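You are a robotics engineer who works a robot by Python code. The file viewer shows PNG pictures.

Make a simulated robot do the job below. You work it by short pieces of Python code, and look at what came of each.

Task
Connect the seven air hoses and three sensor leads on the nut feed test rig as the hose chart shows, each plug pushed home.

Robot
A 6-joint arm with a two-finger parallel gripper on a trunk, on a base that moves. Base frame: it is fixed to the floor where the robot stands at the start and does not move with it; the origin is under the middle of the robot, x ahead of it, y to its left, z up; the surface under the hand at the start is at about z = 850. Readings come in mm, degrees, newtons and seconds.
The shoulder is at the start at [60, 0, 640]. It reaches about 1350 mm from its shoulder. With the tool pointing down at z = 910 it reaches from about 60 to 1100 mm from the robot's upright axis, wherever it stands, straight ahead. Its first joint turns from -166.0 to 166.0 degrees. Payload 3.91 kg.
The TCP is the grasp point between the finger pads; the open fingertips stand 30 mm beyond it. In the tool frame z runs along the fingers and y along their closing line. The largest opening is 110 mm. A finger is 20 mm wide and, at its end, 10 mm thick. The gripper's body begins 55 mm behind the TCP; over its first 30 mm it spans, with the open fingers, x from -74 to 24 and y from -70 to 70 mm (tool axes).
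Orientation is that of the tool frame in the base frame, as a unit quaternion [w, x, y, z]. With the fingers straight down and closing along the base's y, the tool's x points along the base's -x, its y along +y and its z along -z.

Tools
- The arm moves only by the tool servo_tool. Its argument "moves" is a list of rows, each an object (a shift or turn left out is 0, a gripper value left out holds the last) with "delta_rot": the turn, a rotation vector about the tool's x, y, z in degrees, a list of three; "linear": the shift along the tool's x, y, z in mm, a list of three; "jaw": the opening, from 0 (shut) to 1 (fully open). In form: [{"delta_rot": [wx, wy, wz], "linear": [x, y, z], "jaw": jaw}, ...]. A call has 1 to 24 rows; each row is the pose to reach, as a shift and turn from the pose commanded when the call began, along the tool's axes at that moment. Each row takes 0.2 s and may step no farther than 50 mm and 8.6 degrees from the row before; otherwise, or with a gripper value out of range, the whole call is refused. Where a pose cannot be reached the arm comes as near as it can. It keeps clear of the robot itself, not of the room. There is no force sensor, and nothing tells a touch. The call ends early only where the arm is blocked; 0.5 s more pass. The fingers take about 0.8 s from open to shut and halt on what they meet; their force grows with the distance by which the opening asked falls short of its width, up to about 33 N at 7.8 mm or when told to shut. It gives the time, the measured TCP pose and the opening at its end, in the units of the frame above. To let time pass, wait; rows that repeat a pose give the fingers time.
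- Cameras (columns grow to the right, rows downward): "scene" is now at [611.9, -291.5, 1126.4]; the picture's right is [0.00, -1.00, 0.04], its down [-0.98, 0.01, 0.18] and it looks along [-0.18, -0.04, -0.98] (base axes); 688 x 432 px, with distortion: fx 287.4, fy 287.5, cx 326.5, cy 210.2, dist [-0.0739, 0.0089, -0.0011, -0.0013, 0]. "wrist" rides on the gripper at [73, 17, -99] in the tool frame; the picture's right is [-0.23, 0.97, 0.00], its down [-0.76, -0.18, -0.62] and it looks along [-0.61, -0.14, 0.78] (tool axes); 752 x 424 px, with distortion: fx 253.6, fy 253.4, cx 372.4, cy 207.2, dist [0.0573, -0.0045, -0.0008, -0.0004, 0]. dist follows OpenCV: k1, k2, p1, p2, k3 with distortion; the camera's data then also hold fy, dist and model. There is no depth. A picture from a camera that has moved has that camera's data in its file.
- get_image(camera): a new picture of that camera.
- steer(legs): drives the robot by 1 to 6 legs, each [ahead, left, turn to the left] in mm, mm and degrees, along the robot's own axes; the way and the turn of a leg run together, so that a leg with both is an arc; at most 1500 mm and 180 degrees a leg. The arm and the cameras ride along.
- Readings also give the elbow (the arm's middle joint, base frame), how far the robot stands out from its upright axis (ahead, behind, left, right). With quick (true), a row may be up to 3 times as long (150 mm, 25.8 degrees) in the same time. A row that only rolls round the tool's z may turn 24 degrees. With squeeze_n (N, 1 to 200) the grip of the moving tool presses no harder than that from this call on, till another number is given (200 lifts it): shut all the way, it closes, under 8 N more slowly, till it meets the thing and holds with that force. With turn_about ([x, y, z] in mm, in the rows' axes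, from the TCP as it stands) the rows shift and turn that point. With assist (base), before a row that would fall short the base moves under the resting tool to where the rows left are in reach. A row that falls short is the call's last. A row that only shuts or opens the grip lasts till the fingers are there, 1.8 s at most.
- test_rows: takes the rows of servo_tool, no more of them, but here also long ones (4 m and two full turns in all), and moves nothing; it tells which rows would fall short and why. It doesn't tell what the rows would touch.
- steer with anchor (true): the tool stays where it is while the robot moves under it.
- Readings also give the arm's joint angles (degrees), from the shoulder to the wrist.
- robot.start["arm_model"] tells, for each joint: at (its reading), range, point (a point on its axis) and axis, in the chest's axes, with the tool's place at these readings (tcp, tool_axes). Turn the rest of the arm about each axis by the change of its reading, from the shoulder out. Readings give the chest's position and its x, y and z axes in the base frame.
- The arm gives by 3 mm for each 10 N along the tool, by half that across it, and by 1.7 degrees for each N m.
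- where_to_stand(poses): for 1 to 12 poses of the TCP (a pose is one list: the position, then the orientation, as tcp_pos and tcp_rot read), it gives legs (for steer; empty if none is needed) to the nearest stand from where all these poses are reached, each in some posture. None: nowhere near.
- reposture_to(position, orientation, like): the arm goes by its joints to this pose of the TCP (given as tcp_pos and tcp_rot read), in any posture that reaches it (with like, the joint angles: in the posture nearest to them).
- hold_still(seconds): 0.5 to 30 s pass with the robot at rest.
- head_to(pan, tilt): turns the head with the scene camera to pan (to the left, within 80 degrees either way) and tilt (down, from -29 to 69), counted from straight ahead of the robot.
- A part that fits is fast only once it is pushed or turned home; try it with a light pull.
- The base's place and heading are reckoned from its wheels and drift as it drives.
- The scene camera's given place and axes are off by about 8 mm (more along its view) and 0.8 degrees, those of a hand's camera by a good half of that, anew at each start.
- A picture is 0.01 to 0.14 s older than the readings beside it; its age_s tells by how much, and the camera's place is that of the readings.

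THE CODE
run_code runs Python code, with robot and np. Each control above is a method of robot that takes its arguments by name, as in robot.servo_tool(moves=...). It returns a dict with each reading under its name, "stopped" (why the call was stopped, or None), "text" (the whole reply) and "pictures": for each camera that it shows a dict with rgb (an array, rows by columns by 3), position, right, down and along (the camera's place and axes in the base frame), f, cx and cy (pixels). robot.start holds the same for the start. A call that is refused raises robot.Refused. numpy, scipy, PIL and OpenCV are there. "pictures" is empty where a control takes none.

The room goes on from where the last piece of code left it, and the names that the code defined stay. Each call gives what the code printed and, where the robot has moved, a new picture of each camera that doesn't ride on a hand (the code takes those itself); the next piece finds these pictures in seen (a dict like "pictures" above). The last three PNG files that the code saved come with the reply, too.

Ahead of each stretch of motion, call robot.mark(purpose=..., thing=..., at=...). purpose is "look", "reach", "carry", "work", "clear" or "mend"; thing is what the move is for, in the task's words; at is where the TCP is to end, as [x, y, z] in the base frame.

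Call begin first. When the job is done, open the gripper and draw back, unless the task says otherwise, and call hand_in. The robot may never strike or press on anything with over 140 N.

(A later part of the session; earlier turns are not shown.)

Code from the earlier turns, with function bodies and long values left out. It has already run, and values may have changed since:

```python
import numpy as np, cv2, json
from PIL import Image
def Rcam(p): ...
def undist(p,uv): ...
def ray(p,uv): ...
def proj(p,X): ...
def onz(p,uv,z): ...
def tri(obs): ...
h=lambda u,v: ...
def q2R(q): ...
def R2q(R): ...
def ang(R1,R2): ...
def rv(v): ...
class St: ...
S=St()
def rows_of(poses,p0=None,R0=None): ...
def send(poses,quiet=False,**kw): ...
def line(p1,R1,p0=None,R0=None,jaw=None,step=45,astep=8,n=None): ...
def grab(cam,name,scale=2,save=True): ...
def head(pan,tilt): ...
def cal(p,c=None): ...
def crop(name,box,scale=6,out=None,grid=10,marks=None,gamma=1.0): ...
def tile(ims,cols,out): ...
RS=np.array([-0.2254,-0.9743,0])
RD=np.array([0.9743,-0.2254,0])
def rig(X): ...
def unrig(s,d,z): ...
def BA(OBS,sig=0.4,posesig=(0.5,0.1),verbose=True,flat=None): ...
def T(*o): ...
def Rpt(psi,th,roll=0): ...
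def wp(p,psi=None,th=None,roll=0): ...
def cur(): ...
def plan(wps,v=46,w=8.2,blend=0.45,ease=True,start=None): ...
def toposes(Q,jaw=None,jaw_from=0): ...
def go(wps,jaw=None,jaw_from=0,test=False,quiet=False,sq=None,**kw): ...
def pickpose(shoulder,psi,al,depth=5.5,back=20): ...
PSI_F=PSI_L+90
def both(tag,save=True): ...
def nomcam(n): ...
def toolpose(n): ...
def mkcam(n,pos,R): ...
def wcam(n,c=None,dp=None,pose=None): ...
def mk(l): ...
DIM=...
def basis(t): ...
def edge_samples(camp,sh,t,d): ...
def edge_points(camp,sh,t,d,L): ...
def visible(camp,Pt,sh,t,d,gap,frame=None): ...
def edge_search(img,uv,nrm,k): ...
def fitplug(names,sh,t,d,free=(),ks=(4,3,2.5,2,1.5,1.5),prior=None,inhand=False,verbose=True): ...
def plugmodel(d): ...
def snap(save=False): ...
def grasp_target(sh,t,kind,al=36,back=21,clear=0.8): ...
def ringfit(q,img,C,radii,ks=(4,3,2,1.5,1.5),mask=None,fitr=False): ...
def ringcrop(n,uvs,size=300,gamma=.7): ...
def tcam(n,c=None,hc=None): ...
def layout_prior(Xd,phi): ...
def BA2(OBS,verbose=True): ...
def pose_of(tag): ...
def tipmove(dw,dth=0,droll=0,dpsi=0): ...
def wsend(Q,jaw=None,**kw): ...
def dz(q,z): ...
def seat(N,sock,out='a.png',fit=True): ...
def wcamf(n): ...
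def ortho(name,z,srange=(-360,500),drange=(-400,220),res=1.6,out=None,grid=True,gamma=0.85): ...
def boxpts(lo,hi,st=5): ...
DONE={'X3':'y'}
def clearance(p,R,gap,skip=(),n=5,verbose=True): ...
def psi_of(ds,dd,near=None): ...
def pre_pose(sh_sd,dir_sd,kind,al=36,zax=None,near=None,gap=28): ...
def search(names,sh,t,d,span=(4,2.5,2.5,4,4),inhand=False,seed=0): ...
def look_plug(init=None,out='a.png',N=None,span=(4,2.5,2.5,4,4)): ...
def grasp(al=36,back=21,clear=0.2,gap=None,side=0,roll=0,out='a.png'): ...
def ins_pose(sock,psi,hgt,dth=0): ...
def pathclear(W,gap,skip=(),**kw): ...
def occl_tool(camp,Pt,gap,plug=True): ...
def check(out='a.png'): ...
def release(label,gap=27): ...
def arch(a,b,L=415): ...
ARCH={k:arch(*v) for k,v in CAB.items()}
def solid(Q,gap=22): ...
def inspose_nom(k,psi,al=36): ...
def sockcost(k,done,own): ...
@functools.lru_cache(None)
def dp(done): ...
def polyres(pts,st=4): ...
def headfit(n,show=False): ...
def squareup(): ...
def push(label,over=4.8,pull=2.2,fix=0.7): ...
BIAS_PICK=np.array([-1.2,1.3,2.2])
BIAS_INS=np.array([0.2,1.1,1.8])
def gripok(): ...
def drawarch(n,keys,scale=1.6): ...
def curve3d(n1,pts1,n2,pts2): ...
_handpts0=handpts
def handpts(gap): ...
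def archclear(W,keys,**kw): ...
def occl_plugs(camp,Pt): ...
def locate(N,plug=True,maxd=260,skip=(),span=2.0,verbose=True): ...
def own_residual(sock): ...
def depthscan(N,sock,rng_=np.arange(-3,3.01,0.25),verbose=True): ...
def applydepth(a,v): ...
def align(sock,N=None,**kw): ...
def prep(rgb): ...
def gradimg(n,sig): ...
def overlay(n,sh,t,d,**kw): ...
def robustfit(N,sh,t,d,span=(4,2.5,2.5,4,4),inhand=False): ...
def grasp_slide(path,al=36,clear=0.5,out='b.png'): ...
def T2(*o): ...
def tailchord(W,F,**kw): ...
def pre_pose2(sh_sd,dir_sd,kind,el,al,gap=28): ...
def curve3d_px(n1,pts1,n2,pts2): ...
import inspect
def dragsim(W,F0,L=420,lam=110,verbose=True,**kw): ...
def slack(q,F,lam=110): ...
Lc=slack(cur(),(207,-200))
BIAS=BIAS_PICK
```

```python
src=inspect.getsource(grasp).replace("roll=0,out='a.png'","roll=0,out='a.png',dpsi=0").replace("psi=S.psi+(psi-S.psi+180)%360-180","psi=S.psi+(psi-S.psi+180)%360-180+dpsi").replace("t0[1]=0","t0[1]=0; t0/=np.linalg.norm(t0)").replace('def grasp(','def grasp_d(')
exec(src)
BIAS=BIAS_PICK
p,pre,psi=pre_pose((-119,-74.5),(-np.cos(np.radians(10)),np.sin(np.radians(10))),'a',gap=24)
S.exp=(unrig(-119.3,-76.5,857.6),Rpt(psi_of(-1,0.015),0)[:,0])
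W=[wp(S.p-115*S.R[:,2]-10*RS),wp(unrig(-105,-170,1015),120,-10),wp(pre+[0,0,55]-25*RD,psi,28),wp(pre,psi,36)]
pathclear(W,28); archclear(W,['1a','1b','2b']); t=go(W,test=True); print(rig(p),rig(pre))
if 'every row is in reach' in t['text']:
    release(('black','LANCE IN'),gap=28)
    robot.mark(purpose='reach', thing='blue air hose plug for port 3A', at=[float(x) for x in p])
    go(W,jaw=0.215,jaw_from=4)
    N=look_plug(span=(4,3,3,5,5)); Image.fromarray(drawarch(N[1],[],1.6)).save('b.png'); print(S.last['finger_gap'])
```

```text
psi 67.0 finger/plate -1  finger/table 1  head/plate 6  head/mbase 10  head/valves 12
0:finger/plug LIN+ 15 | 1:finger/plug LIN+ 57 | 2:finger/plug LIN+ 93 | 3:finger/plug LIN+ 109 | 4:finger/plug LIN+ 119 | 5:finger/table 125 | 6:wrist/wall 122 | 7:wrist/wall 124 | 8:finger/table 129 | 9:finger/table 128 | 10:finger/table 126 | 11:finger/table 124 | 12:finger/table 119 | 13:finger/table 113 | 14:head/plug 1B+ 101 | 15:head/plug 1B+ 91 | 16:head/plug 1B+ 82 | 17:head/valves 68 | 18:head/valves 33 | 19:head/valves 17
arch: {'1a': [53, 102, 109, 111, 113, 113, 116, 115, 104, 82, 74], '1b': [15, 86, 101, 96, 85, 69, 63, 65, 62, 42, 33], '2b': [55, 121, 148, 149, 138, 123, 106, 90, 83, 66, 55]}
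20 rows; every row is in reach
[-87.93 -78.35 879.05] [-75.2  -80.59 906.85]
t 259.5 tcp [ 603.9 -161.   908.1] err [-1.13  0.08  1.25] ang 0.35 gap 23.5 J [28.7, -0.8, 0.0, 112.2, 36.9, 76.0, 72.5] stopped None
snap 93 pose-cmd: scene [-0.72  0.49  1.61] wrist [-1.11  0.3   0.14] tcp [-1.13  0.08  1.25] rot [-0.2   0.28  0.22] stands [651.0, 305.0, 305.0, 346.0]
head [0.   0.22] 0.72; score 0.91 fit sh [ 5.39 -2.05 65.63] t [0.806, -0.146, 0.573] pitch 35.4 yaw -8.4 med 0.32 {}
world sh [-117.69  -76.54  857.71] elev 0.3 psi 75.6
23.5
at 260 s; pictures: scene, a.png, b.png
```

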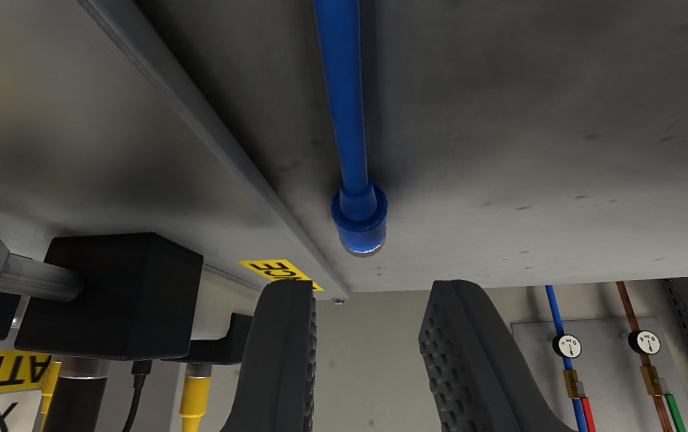

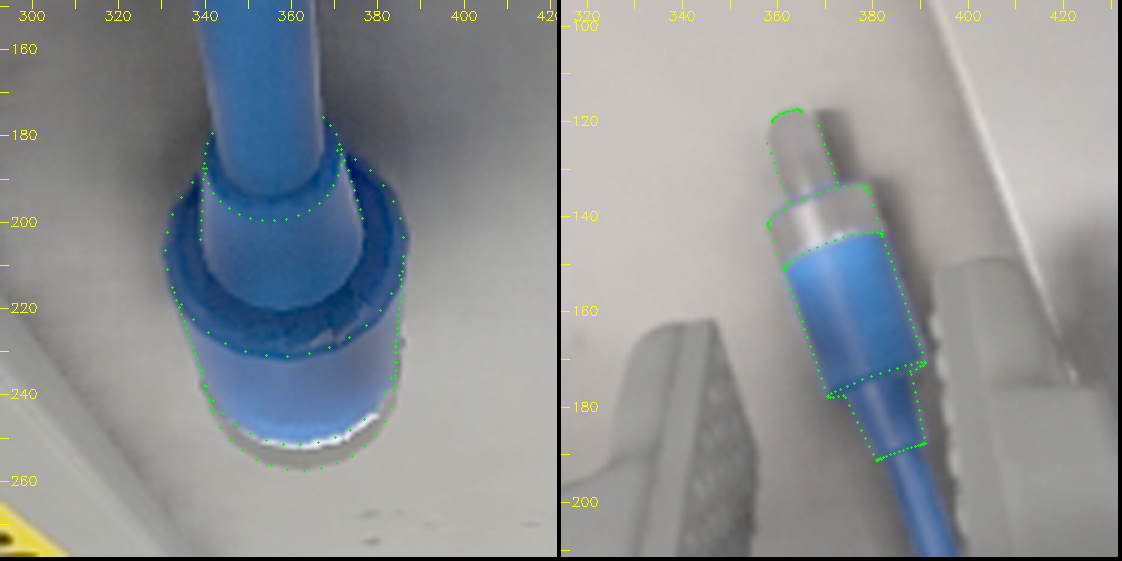

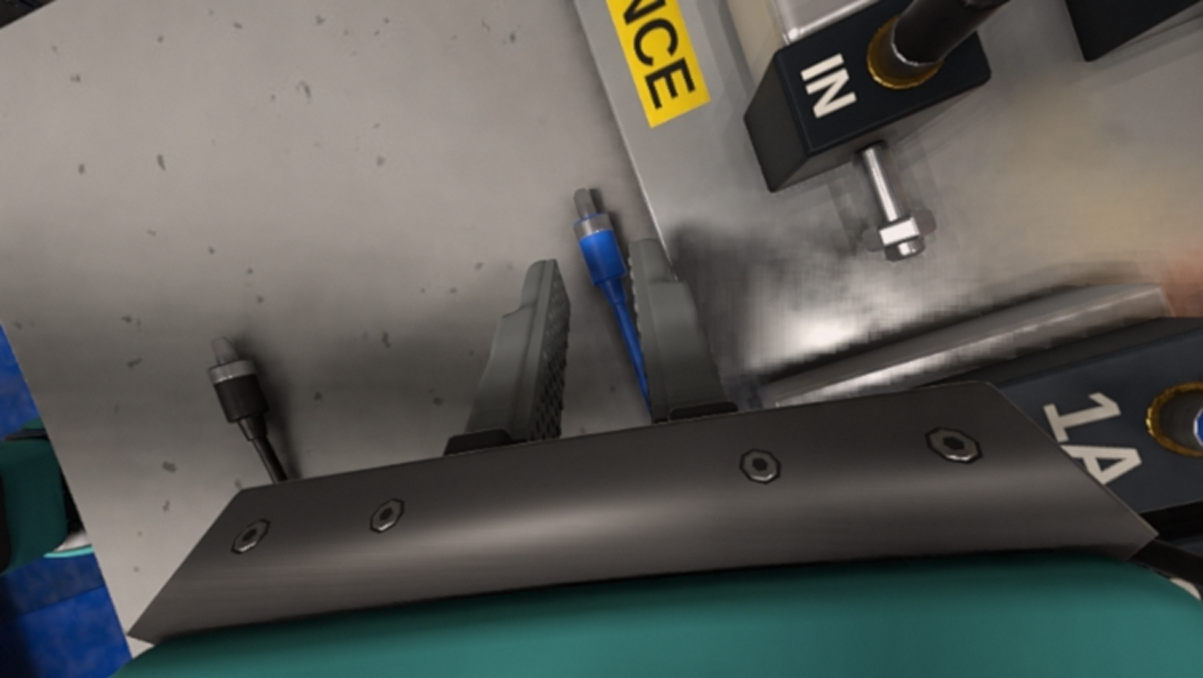

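```python
grasp_d(out='b.png',clear=0.3,dpsi=-8.6,side=-0.9); print(gripok(), S.last['finger_gap'])
```

```text
t 261.3 tcp [ 609.9 -148.5  881.4] err [-0.16  1.    1.33] ang 0.46 gap 13.3 J [27.3, -0.1, 0.0, 114.3, 37.6, 72.9, 72.3] stopped None
snap 94 pose-cmd: scene [0.16 1.3  2.16] wrist [-1.7   0.56  1.94] tcp [-0.16  1.    1.33] rot [-0.2   0.37 -0.07] stands [657.0, 305.0, 305.0, 334.0]
head [0.02 0.24] 0.54; score 0.91 fit sh [11.47  0.08 36.73] t [0.827, -0.001, 0.562] pitch 34.2 yaw -0.1 med 0.26 {}
depth 6.5 back 21.5
True 13.3
at 261 s; pictures: scene, b.png
```

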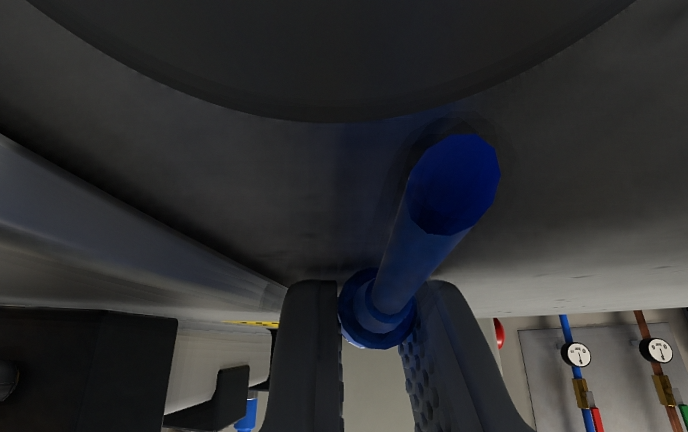

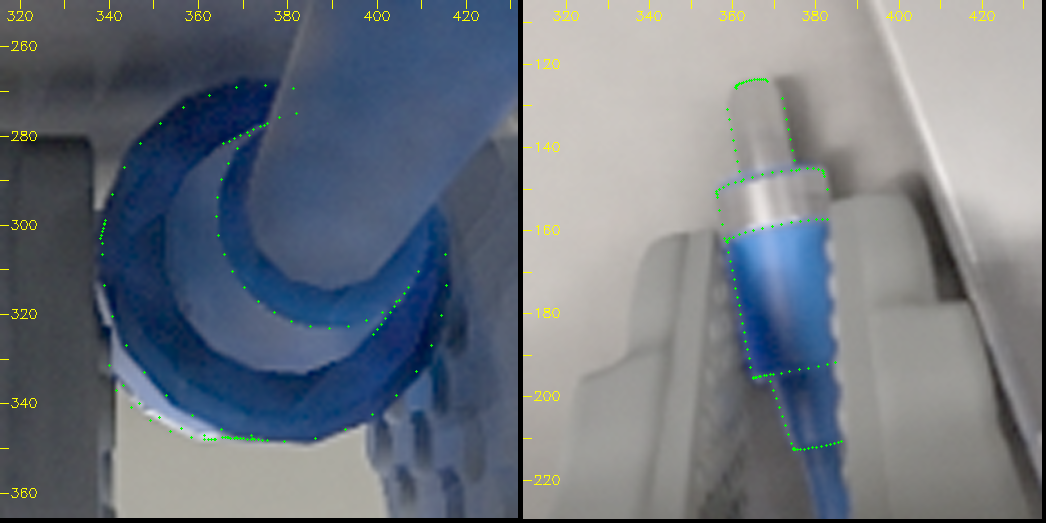

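```python
squareup(); BIAS=BIAS_INS
for az in (PSI_F-5,PSI_F+2,PSI_F+9):
    ph,th=ins_pose('3A',az,12); print(az,th,rig(ph),end=' '); clearance(dz(ph,-24),Rpt(az,th),28)
    print({k:int(solid((ARCH[k]-dz(ph,-24)-BIAS)@Rpt(az,th),14).min()) for k in ('p','x2','2a','2b')})
for ap in [(75,-480,1105),(85,-470,1105),(60,-470,1100)]:
    W=[wp(S.p+[0,0,55]-35*RD,S.psi,32),wp(unrig(45,-340,985),112,5),wp(unrig(*ap),145,-38)]
    print(ap,len(plan(W)),end=' '); dragsim(W,(340,-77),L=Lc)
pathclear(W,14); archclear(W,['1b','2b']); t=go(W,test=True)
```

```text
161.97403438378234 -55.823437615503394 [ 97.74  26.16 950.01] finger/valves 6  finger/plug 2B 9  finger/plug 2B+ 10  finger/Pblk 13  finger/plug 2A 14
{'p': 27, 'x2': 73, '2a': 13, '2b': 8}
168.97403438378234 -55.823437615503394 [100.67  26.08 950.01] finger/valves 6  finger/Pblk 13  finger/plug 2B 13  finger/plug 2B+ 16  finger/plug 2A 17
{'p': 24, 'x2': 78, '2a': 17, '2b': 16}
175.97403438378234 -55.823437615503394 [103.58  26.36 950.01] finger/valves 6  finger/Pblk 12  finger/plug 2A 18  finger/plug 2B 18  finger/plug 2A+ 20
{'p': 21, 'x2': 82, '2a': 22, '2b': 24}
(75, -480, 1105) 16 exit [ 219. -238.] nose [ 246. -200.]
(85, -470, 1105) 16 exit [ 228. -228.] nose [ 255. -189.]
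(60, -470, 1100) 16 exit [ 218. -230.] nose [ 246. -192.]
0:finger/table 23 | 1:finger/table 52 | 2:finger/table 65 | 3:finger/table 72 | 4:finger/table 79 | 5:finger/table 87 | 6:finger/table 96 | 7:finger/table 107 | 8:finger/table 120 | 9:finger/table 133 | 10:finger/table 148 | 11:finger/table 166 | 12:finger/table 185 | 13:finger/table 206 | 14:finger/table 228 | 15:finger/table 239
arch: {'1b': [45, 99, 157, 213, 264, 311, 361, 417, 433], '2b': [64, 119, 166, 220, 274, 329, 386, 448, 458]}
16 rows; every row is in reach
at 261 s; pictures: scene
```

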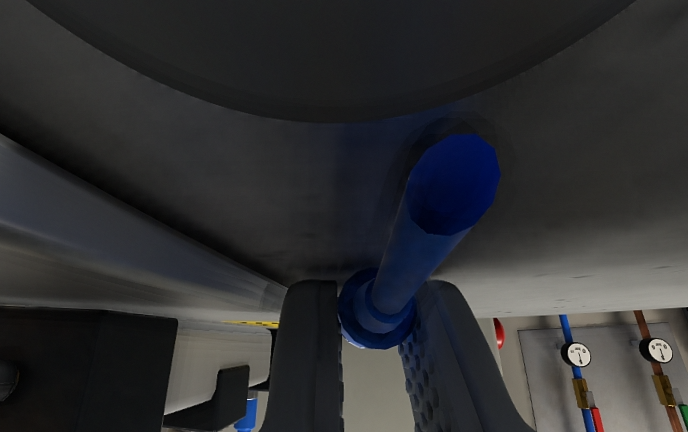

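```python
az=PSI_F+7; ph,th=ins_pose('3A',az,12)
W=[wp(S.p+[0,0,55]-35*RD,S.psi,32),wp(unrig(45,-340,985),112,5),wp(unrig(75,-485,1107),145,-38)]
t=go(W,test=True)
if 'every row is in reach' in t['text']:
    robot.mark(purpose='carry', thing='blue air hose plug to port 3A, drawing its far end into the open', at=[float(x) for x in ph])
    go(W); N=snap(save=True); ortho(N[1],857.5,(60,460),(-340,-60),2.5,out='a.png')
```

```text
16 rows; every row is in reach
t 265.3 tcp [ 176.  -215.6 1110.2] err [-1.16  0.65  3.2 ] ang 0.16 gap 13.3 J [85.3, -43.8, 0.0, 120.4, 29.0, 78.5, -49.8] stopped None
snap 95 pose-cmd: scene [-1.47  1.84  2.27] wrist [-0.54  1.94  2.97] tcp [-1.16  0.65  3.2 ] rot [ 0.04 -0.07  0.04] stands [305.0, 305.0, 463.0, 305.0]
at 266 s; pictures: scene, s95.png, w95.png, a.png
```

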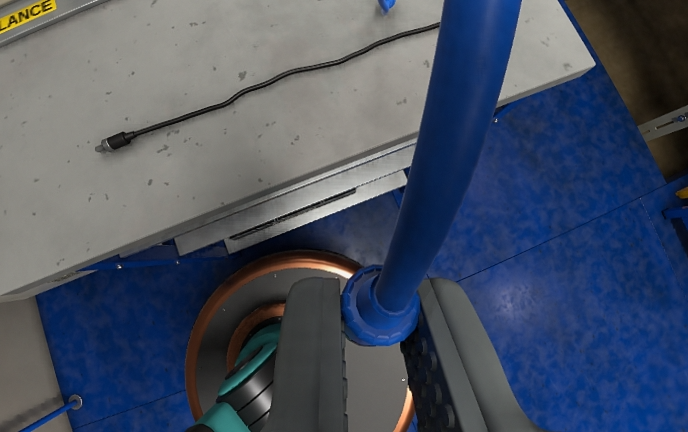

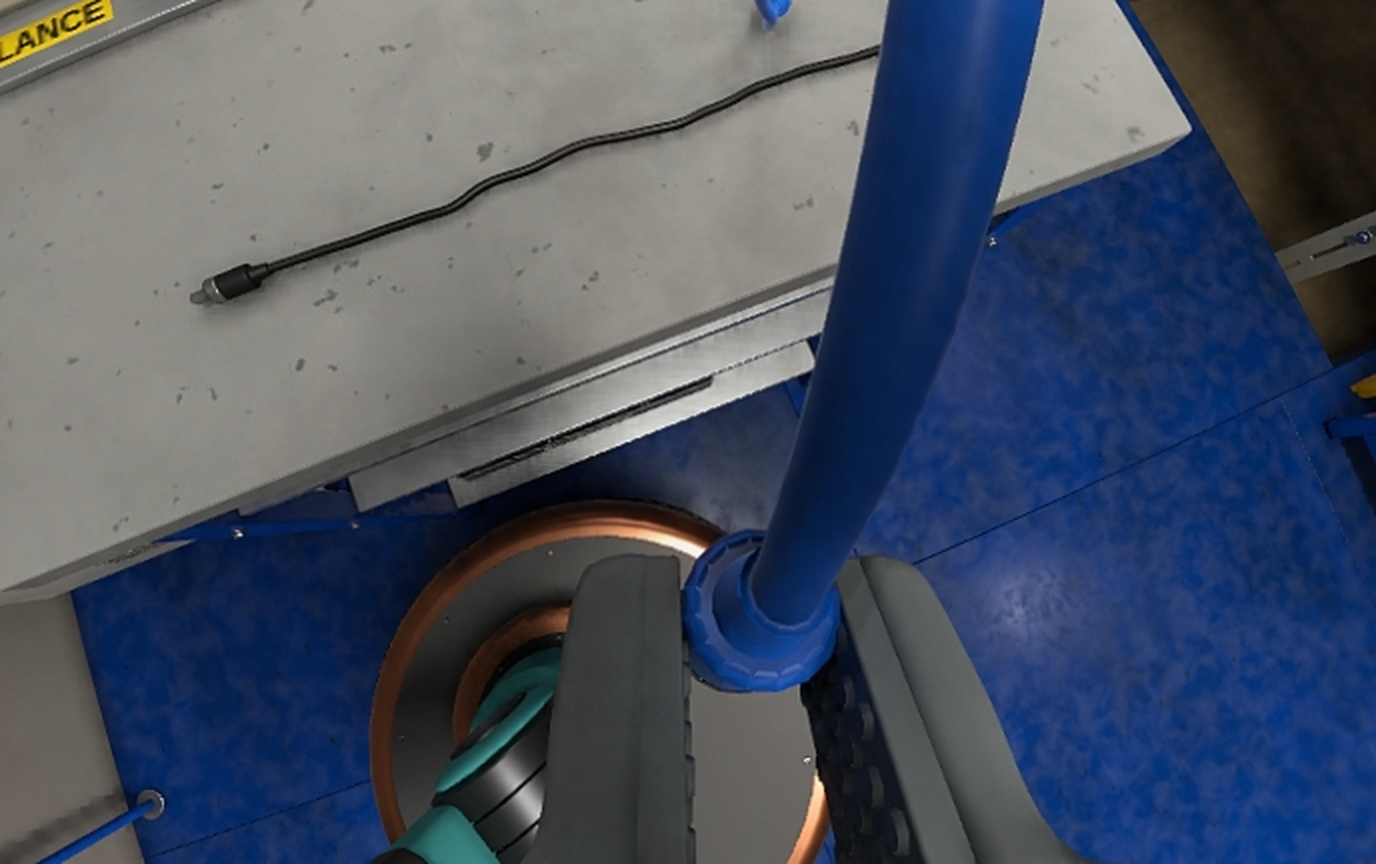

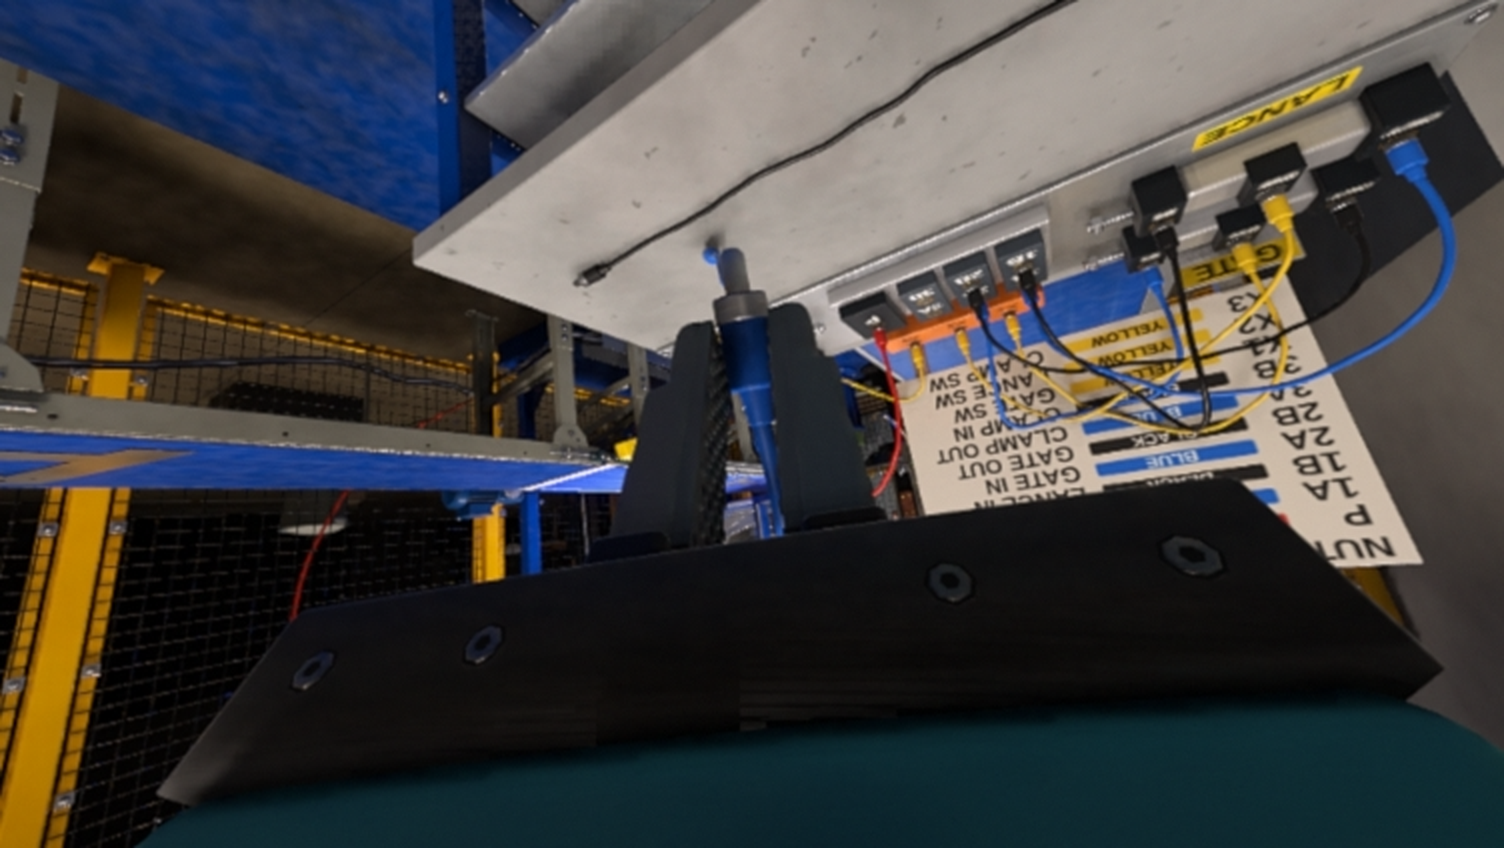

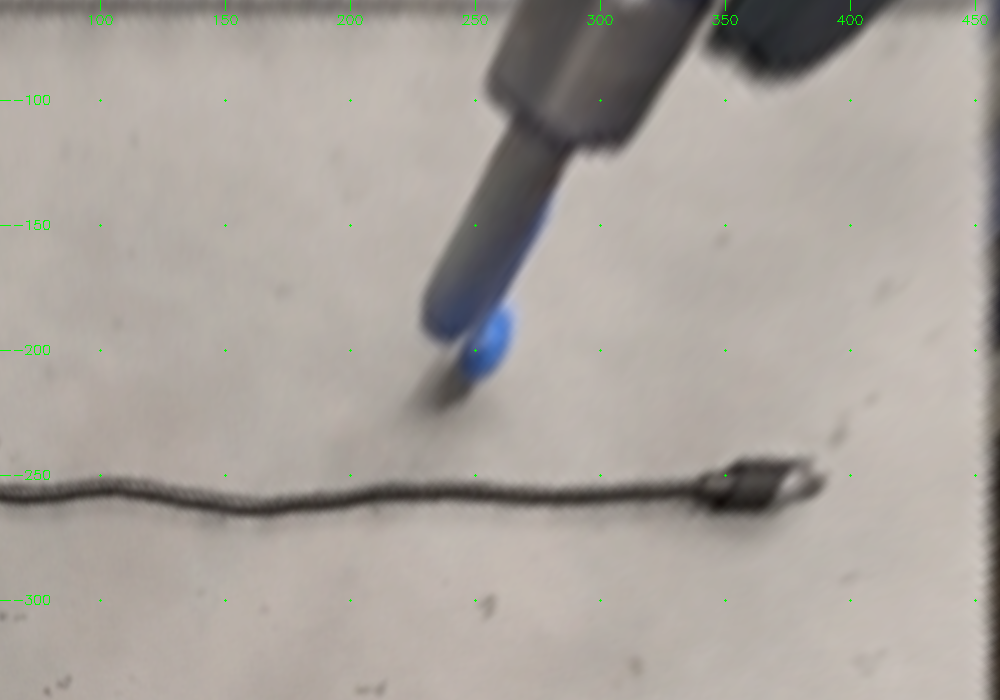

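```python
W=[wp(unrig(55,-250,1070),az-10,th+6),wp(unrig(105,-95,995),az,th+1),wp(ph+[0,0,16]-45*RD+5*RS,az,th),wp(ph,az,th)]
pathclear(W,14); archclear(W,['p','2b','2a']); t=go(W,test=True)
if 'every row is in reach' in t['text']:
    robot.mark(purpose='carry', thing='blue air hose plug to port 3A', at=[float(x) for x in ph])
    go(W); align('3A'); N=snap(save=True)
```

```text
0:finger/table 238 | 1:finger/table 221 | 2:finger/table 212 | 3:finger/table 205 | 4:finger/table 196 | 5:finger/table 184 | 6:finger/table 169 | 7:finger/valves 146 | 8:finger/valves 106 | 9:finger/valves 72 | 10:finger/plug 2B+ 42 | 11:finger/plug 2B+ 28 | 12:finger/plug 2A 27
arch: {'p': [476, 391, 303, 215, 129, 55, 27, 27], '2b': [449, 360, 271, 185, 105, 42, 32, 32], '2a': [483, 396, 307, 221, 144, 69, 26, 26]}
13 rows; every row is in reach
t 269.1 tcp [ 667.3 -357.5  950.3] err [-1.71  1.02  0.29] ang 0.12 gap 13.3 J [37.8, -1.7, 0.0, 114.1, 60.3, 30.0, -75.7] stopped None
snap 96 pose-cmd: scene [-1.79  0.7  -0.36] wrist [-1.94  0.57  0.29] tcp [-1.71  1.02  0.29] rot [-0.05  0.03 -0.22] stands [699.0, 305.0, 305.0, 410.0]
head [0.1  0.02] 0.46; score 0.94 fit sh [11.74  0.53 36.93] t [0.834, 0.014, 0.552] pitch 33.5 yaw 0.8 med 0.15 {}
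locate [ 0.37 -0.13 -0.32 -0.14 -0.1  -0.07] sd [0.19 0.19 0.17] s:1A/45 s:2A/45 s:1B/28 s:2B/10 s:X1/50 s:X2/50 s:X3/50 w:1A/39 w:2A/48 w:3A/144 w:1B/13 w:2B/47 w:3B/144 w:P/47 w:X2/39 w:X3/52
tip-socket (s,d,z) [ 0.8  -1.57  9.66] axis lean (s,d) [ 0.05 -0.6 ] real-cmd [-1.45  0.64 -0.25]
depth scan {'1A': (0.0, 0.62), '2A': (0.0, 0.64), '3A': (0.5, 0.61), '1B': (-0.25, 0.59), '2B': (-0.25, 0.63), 'X1': (0.5, 0.66), 'X2': (1.75, 0.7), 'X3': (0.25, 0.65)}
snap 97 pose-cmd: scene [-1.71  0.8   0.15] wrist [-1.93  0.69  0.58] tcp [-1.71  1.02  0.29] rot [-0.05  0.03 -0.21] stands [699.0, 305.0, 305.0, 410.0]
at 271 s; pictures: scene, a.png, s97.png, w97.png
```

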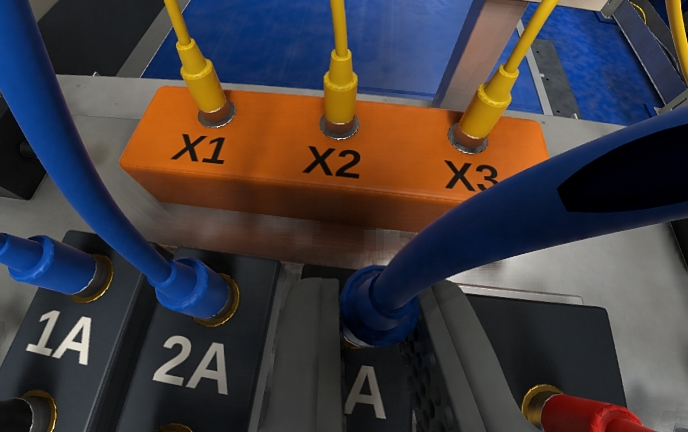

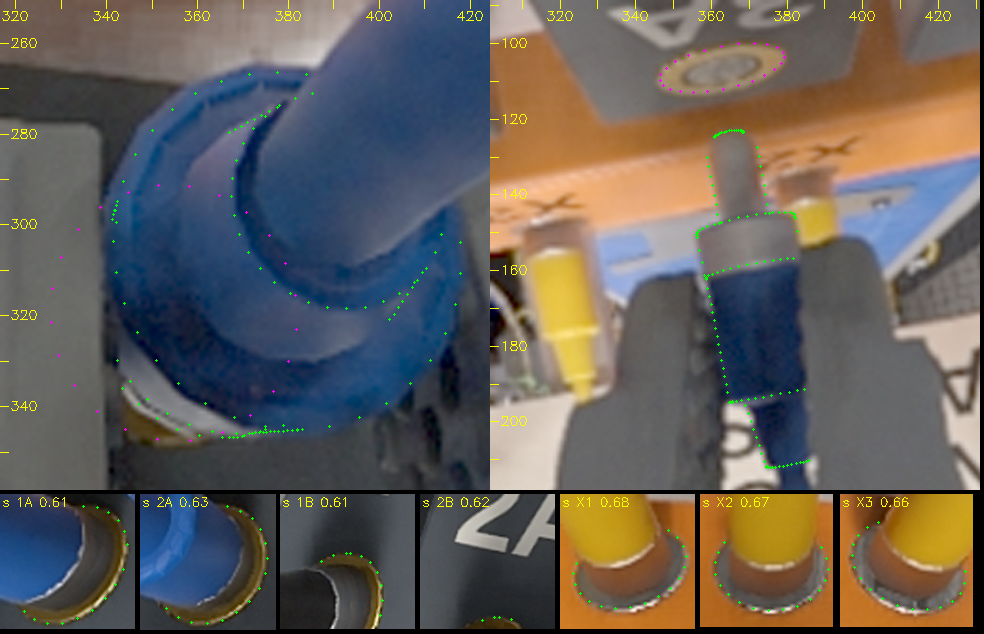

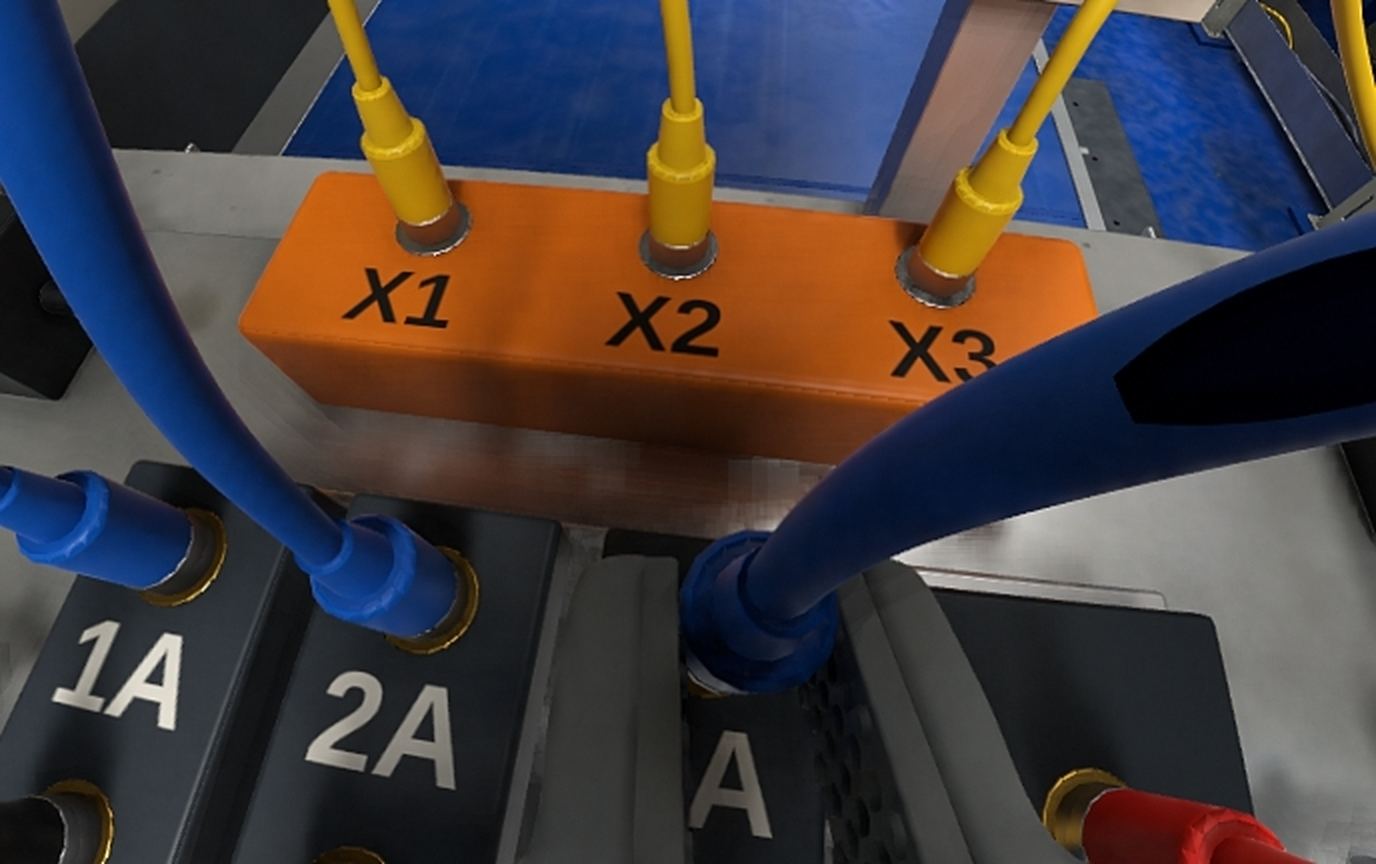

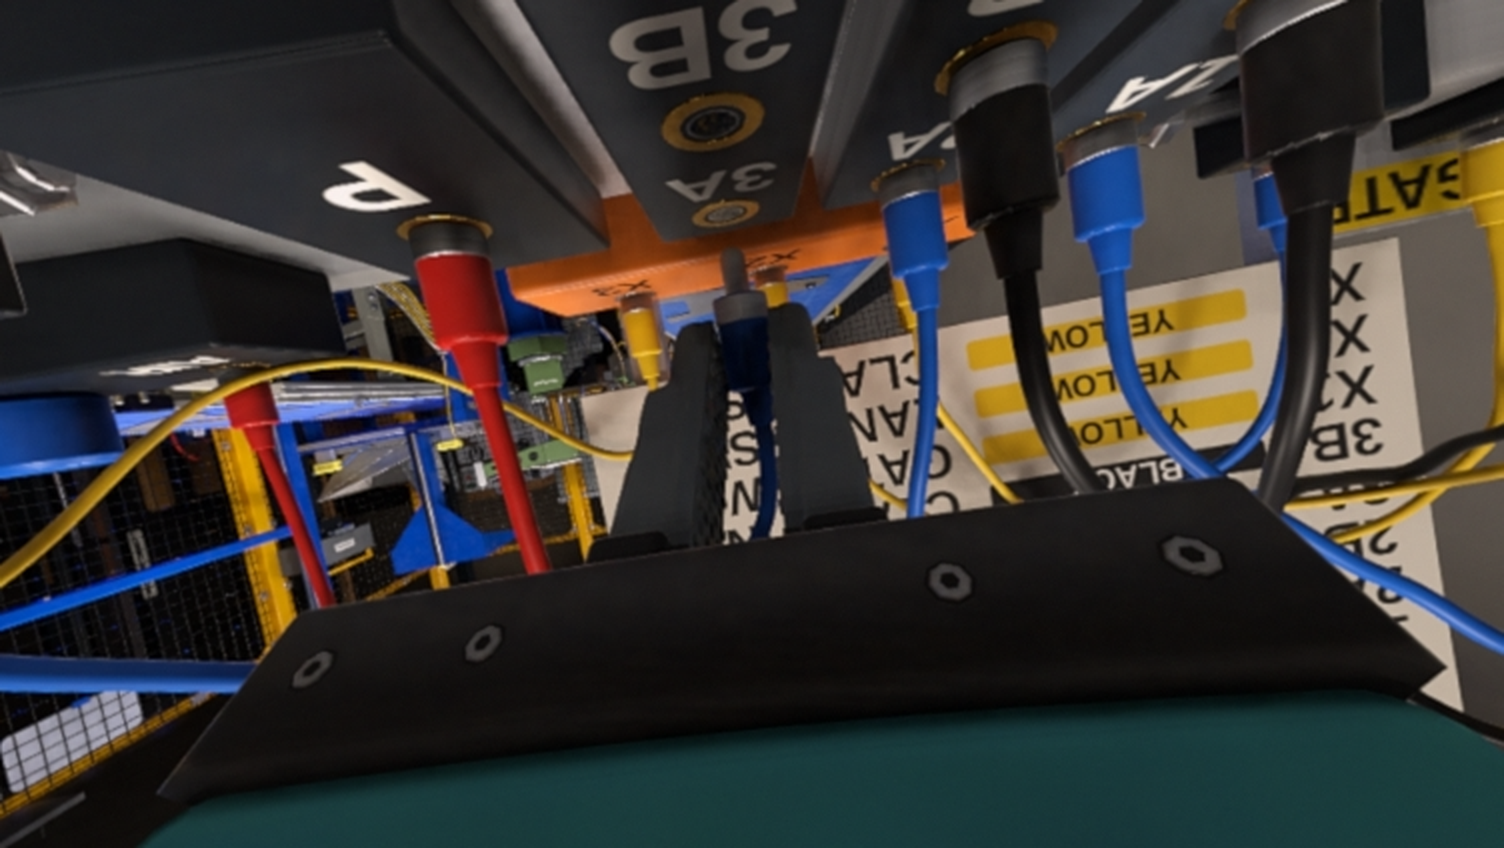

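```python
align('3A'); applydepth(0.2,S.v); print(push(('blue','3A')))
```

```text
snap 98 pose-cmd: scene [-1.71  0.8   0.15] wrist [-1.93  0.69  0.58] tcp [-1.71  1.02  0.29] rot [-0.05  0.03 -0.21] stands [699.0, 305.0, 305.0, 410.0]
head [0.08 0.  ] 0.45; score 0.94 fit sh [11.68  0.47 37.  ] t [0.833, 0.012, 0.553] pitch 33.5 yaw 0.7 med 0.23 {}
locate [ 0.37 -0.15 -0.25 -0.14 -0.08 -0.08] sd [0.2  0.18 0.17] s:1A/47 s:2A/45 s:1B/28 s:2B/10 s:X1/50 s:X2/50 s:X3/50 w:1A/39 w:2A/48 w:3A/144 w:1B/13 w:2B/47 w:3B/144 w:P/47 w:X2/39 w:X3/52
tip-socket (s,d,z) [ 0.76 -1.47  9.99] axis lean (s,d) [ 0.08 -0.56] real-cmd [-1.42  0.68  0.08]
depth scan {'1A': (0.0, 0.61), '2A': (0.0, 0.64), '3A': (0.25, 0.65), '1B': (-0.25, 0.63), '2B': (-0.25, 0.64), 'X1': (0.5, 0.66), 'X2': (1.5, 0.69), 'X3': (0.5, 0.64)}
offset now [ 0.75 -1.28  9.93]
entry: z lag 3.2; NOT ENTERED
snap 99 pose-cmd: scene [-1.3   0.79  1.89] wrist [-1.2   1.26  3.79] tcp [-1.63  1.04  3.38] rot [-0.05 -0.18 -0.19] stands [701.0, 305.0, 305.0, 409.0]
head [0.12 0.04] 0.49; fit sh [11.5   0.46 36.89] t [0.836, 0.01, 0.548] pitch 33.2 yaw 0.6 med 0.49 {}
locate [ 0.46 -0.4  -1.08 -0.08 -0.07 -0.12] sd [0.21 0.19 0.17] s:1A/24 s:2A/45 s:1B/13 s:X1/50 s:X2/50 s:X3/50 w:1A/37 w:2A/48 w:1B/48 w:2B/47 w:3B/144 w:P/48
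shoulder-face [-0.24  0.44 10.2 ] slip in hand -0.2
False
at 272 s; pictures: scene, a.png
```

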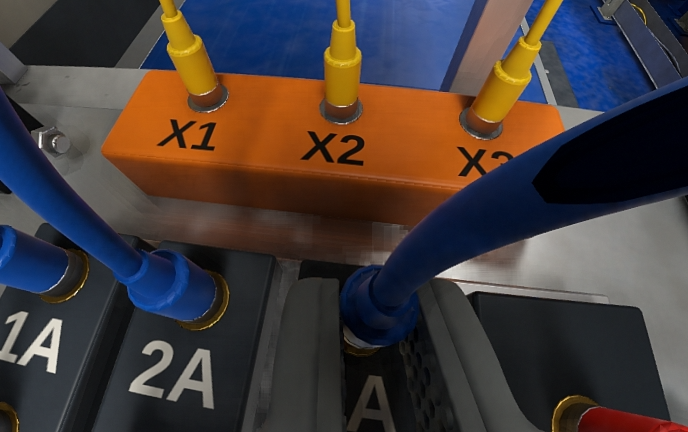

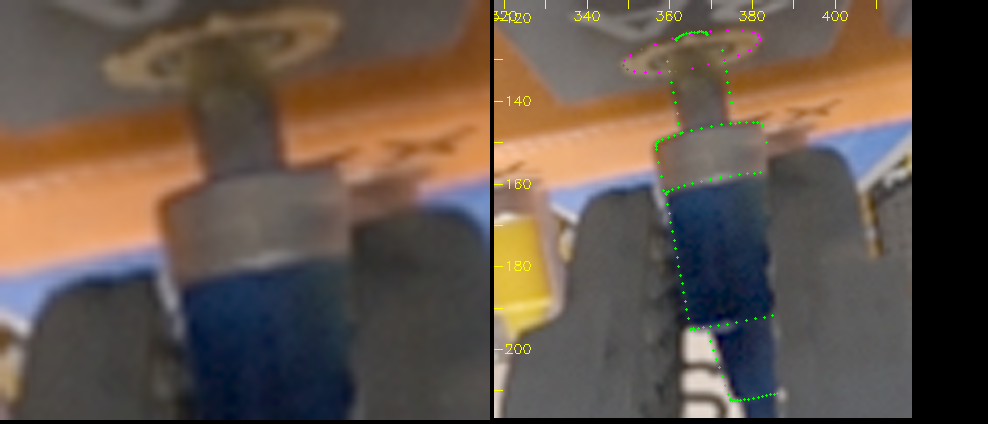

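```python
Lp=DIM['a']['Lp']; e0=0.3; over=6.0
o=wsend([dz(S.home,z) for z in (Lp-8.5,-0.5,-over+1.2,-over)],quiet=True); print('push lag',o['tcp_pos'][2]-S.p[2]-e0,o['stopped'])
if not o['stopped']:
    o=wsend([dz(S.home,z) for z in (-1,2.4)],quiet=True); print('pull lag',o['tcp_pos'][2]-S.p[2]-e0)
print(check())
```

```text
push lag 4.978573362058751 None
pull lag -2.7214266379412946
snap 100 pose-cmd: scene [-0.84  0.68 -2.62] wrist [-0.44  0.45 -1.2 ] tcp [ 0.37  0.94 -2.42] rot [ 0.14  0.66 -0.04] stands [701.0, 305.0, 305.0, 410.0]
head [0.12 0.02] 0.50; fit sh [12.31  0.54 36.63] t [0.847, 0.012, 0.532] pitch 32.1 yaw 0.7 med 0.34 {}
locate [-0.33 -0.33 -0.58 -0.06 -0.2  -0.19] sd [0.18 0.19 0.16] s:1A/20 s:2A/44 s:P/8 s:X1/50 s:X2/50 s:X3/50 w:2A/48 w:1B/48 w:2B/47 w:3B/144 w:P/48
shoulder-face [-0.1  -0.28 -0.62] slip in hand 0.3
True
at 274 s; pictures: scene, a.png
```

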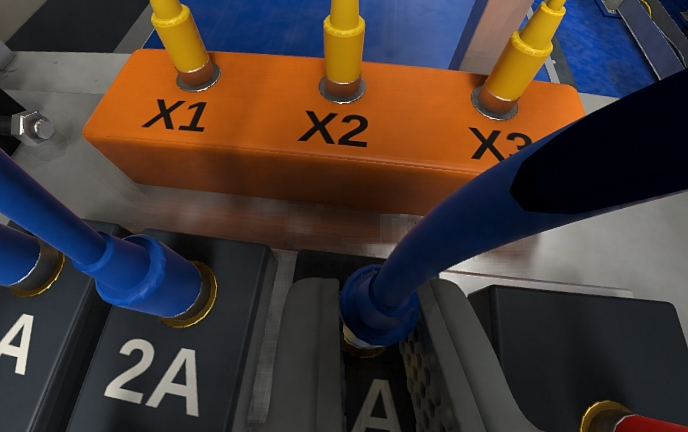

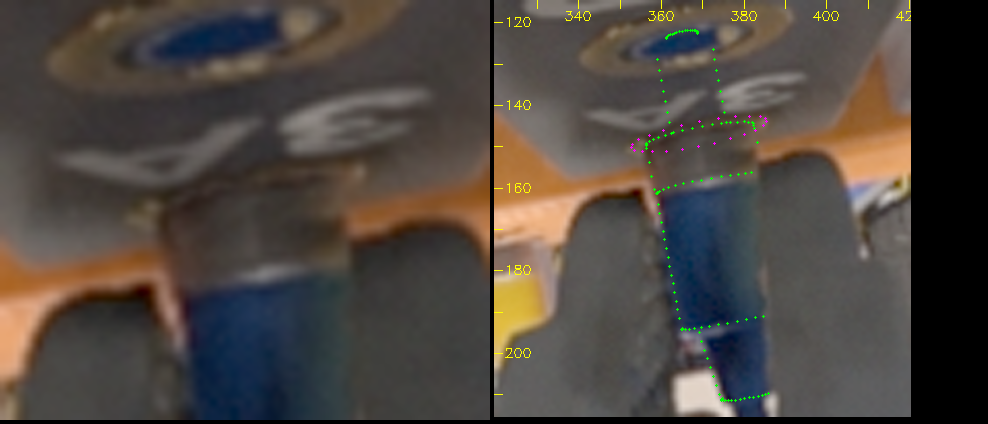

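```python
W=[wp(S.p-120*S.R[:,2]-8*RS),wp(unrig(150,-190,1040),180,-35),wp(unrig(225,-225,1045),187,-10)]
pathclear(W,28); archclear(W,['p','2b']); t=go(W,test=True)
release(('blue','3A'),gap=28)
robot.mark(purpose='reach', thing='free plug of the blue air hose', at=[float(x) for x in unrig(255,-205,885)])
go(W)
N=snap(save=True); headfit(N[0]); ortho(N[0],857.5,(120,440),(-320,-70),3.5,out='a.png')
```

```text
0:finger/plug 2B 17 | 1:finger/plug 2B+ 30 | 2:finger/plug 2B+ 66 | 3:finger/valves 100 | 4:finger/Pblk 136 | 5:finger/table 156 | 6:finger/table 161 | 7:finger/table 163 | 8:finger/table 165 | 9:finger/table 166
arch: {'p': [30, 76, 144, 186, 193, 194], '2b': [29, 64, 147, 217, 242, 247]}
10 rows; every row is in reach
t 278.0 tcp [ 396.6 -420.1 1046.3] err [-0.07  0.9   1.3 ] ang 0.41 gap 28.2 J [54.9, -7.5, 0.0, 100.7, 9.2, 82.0, -62.6] stopped None
snap 101 pose-cmd: scene [-1.38  0.8   1.07] wrist [-0.65  0.07  2.08] tcp [-0.07  0.9   1.3 ] rot [ 0.07 -0.32 -0.22] stands [491.0, 305.0, 305.0, 487.0]
head [-0.18  0.16] 0.65;
at 278 s; pictures: scene, s101.png, w101.png, a.png
```

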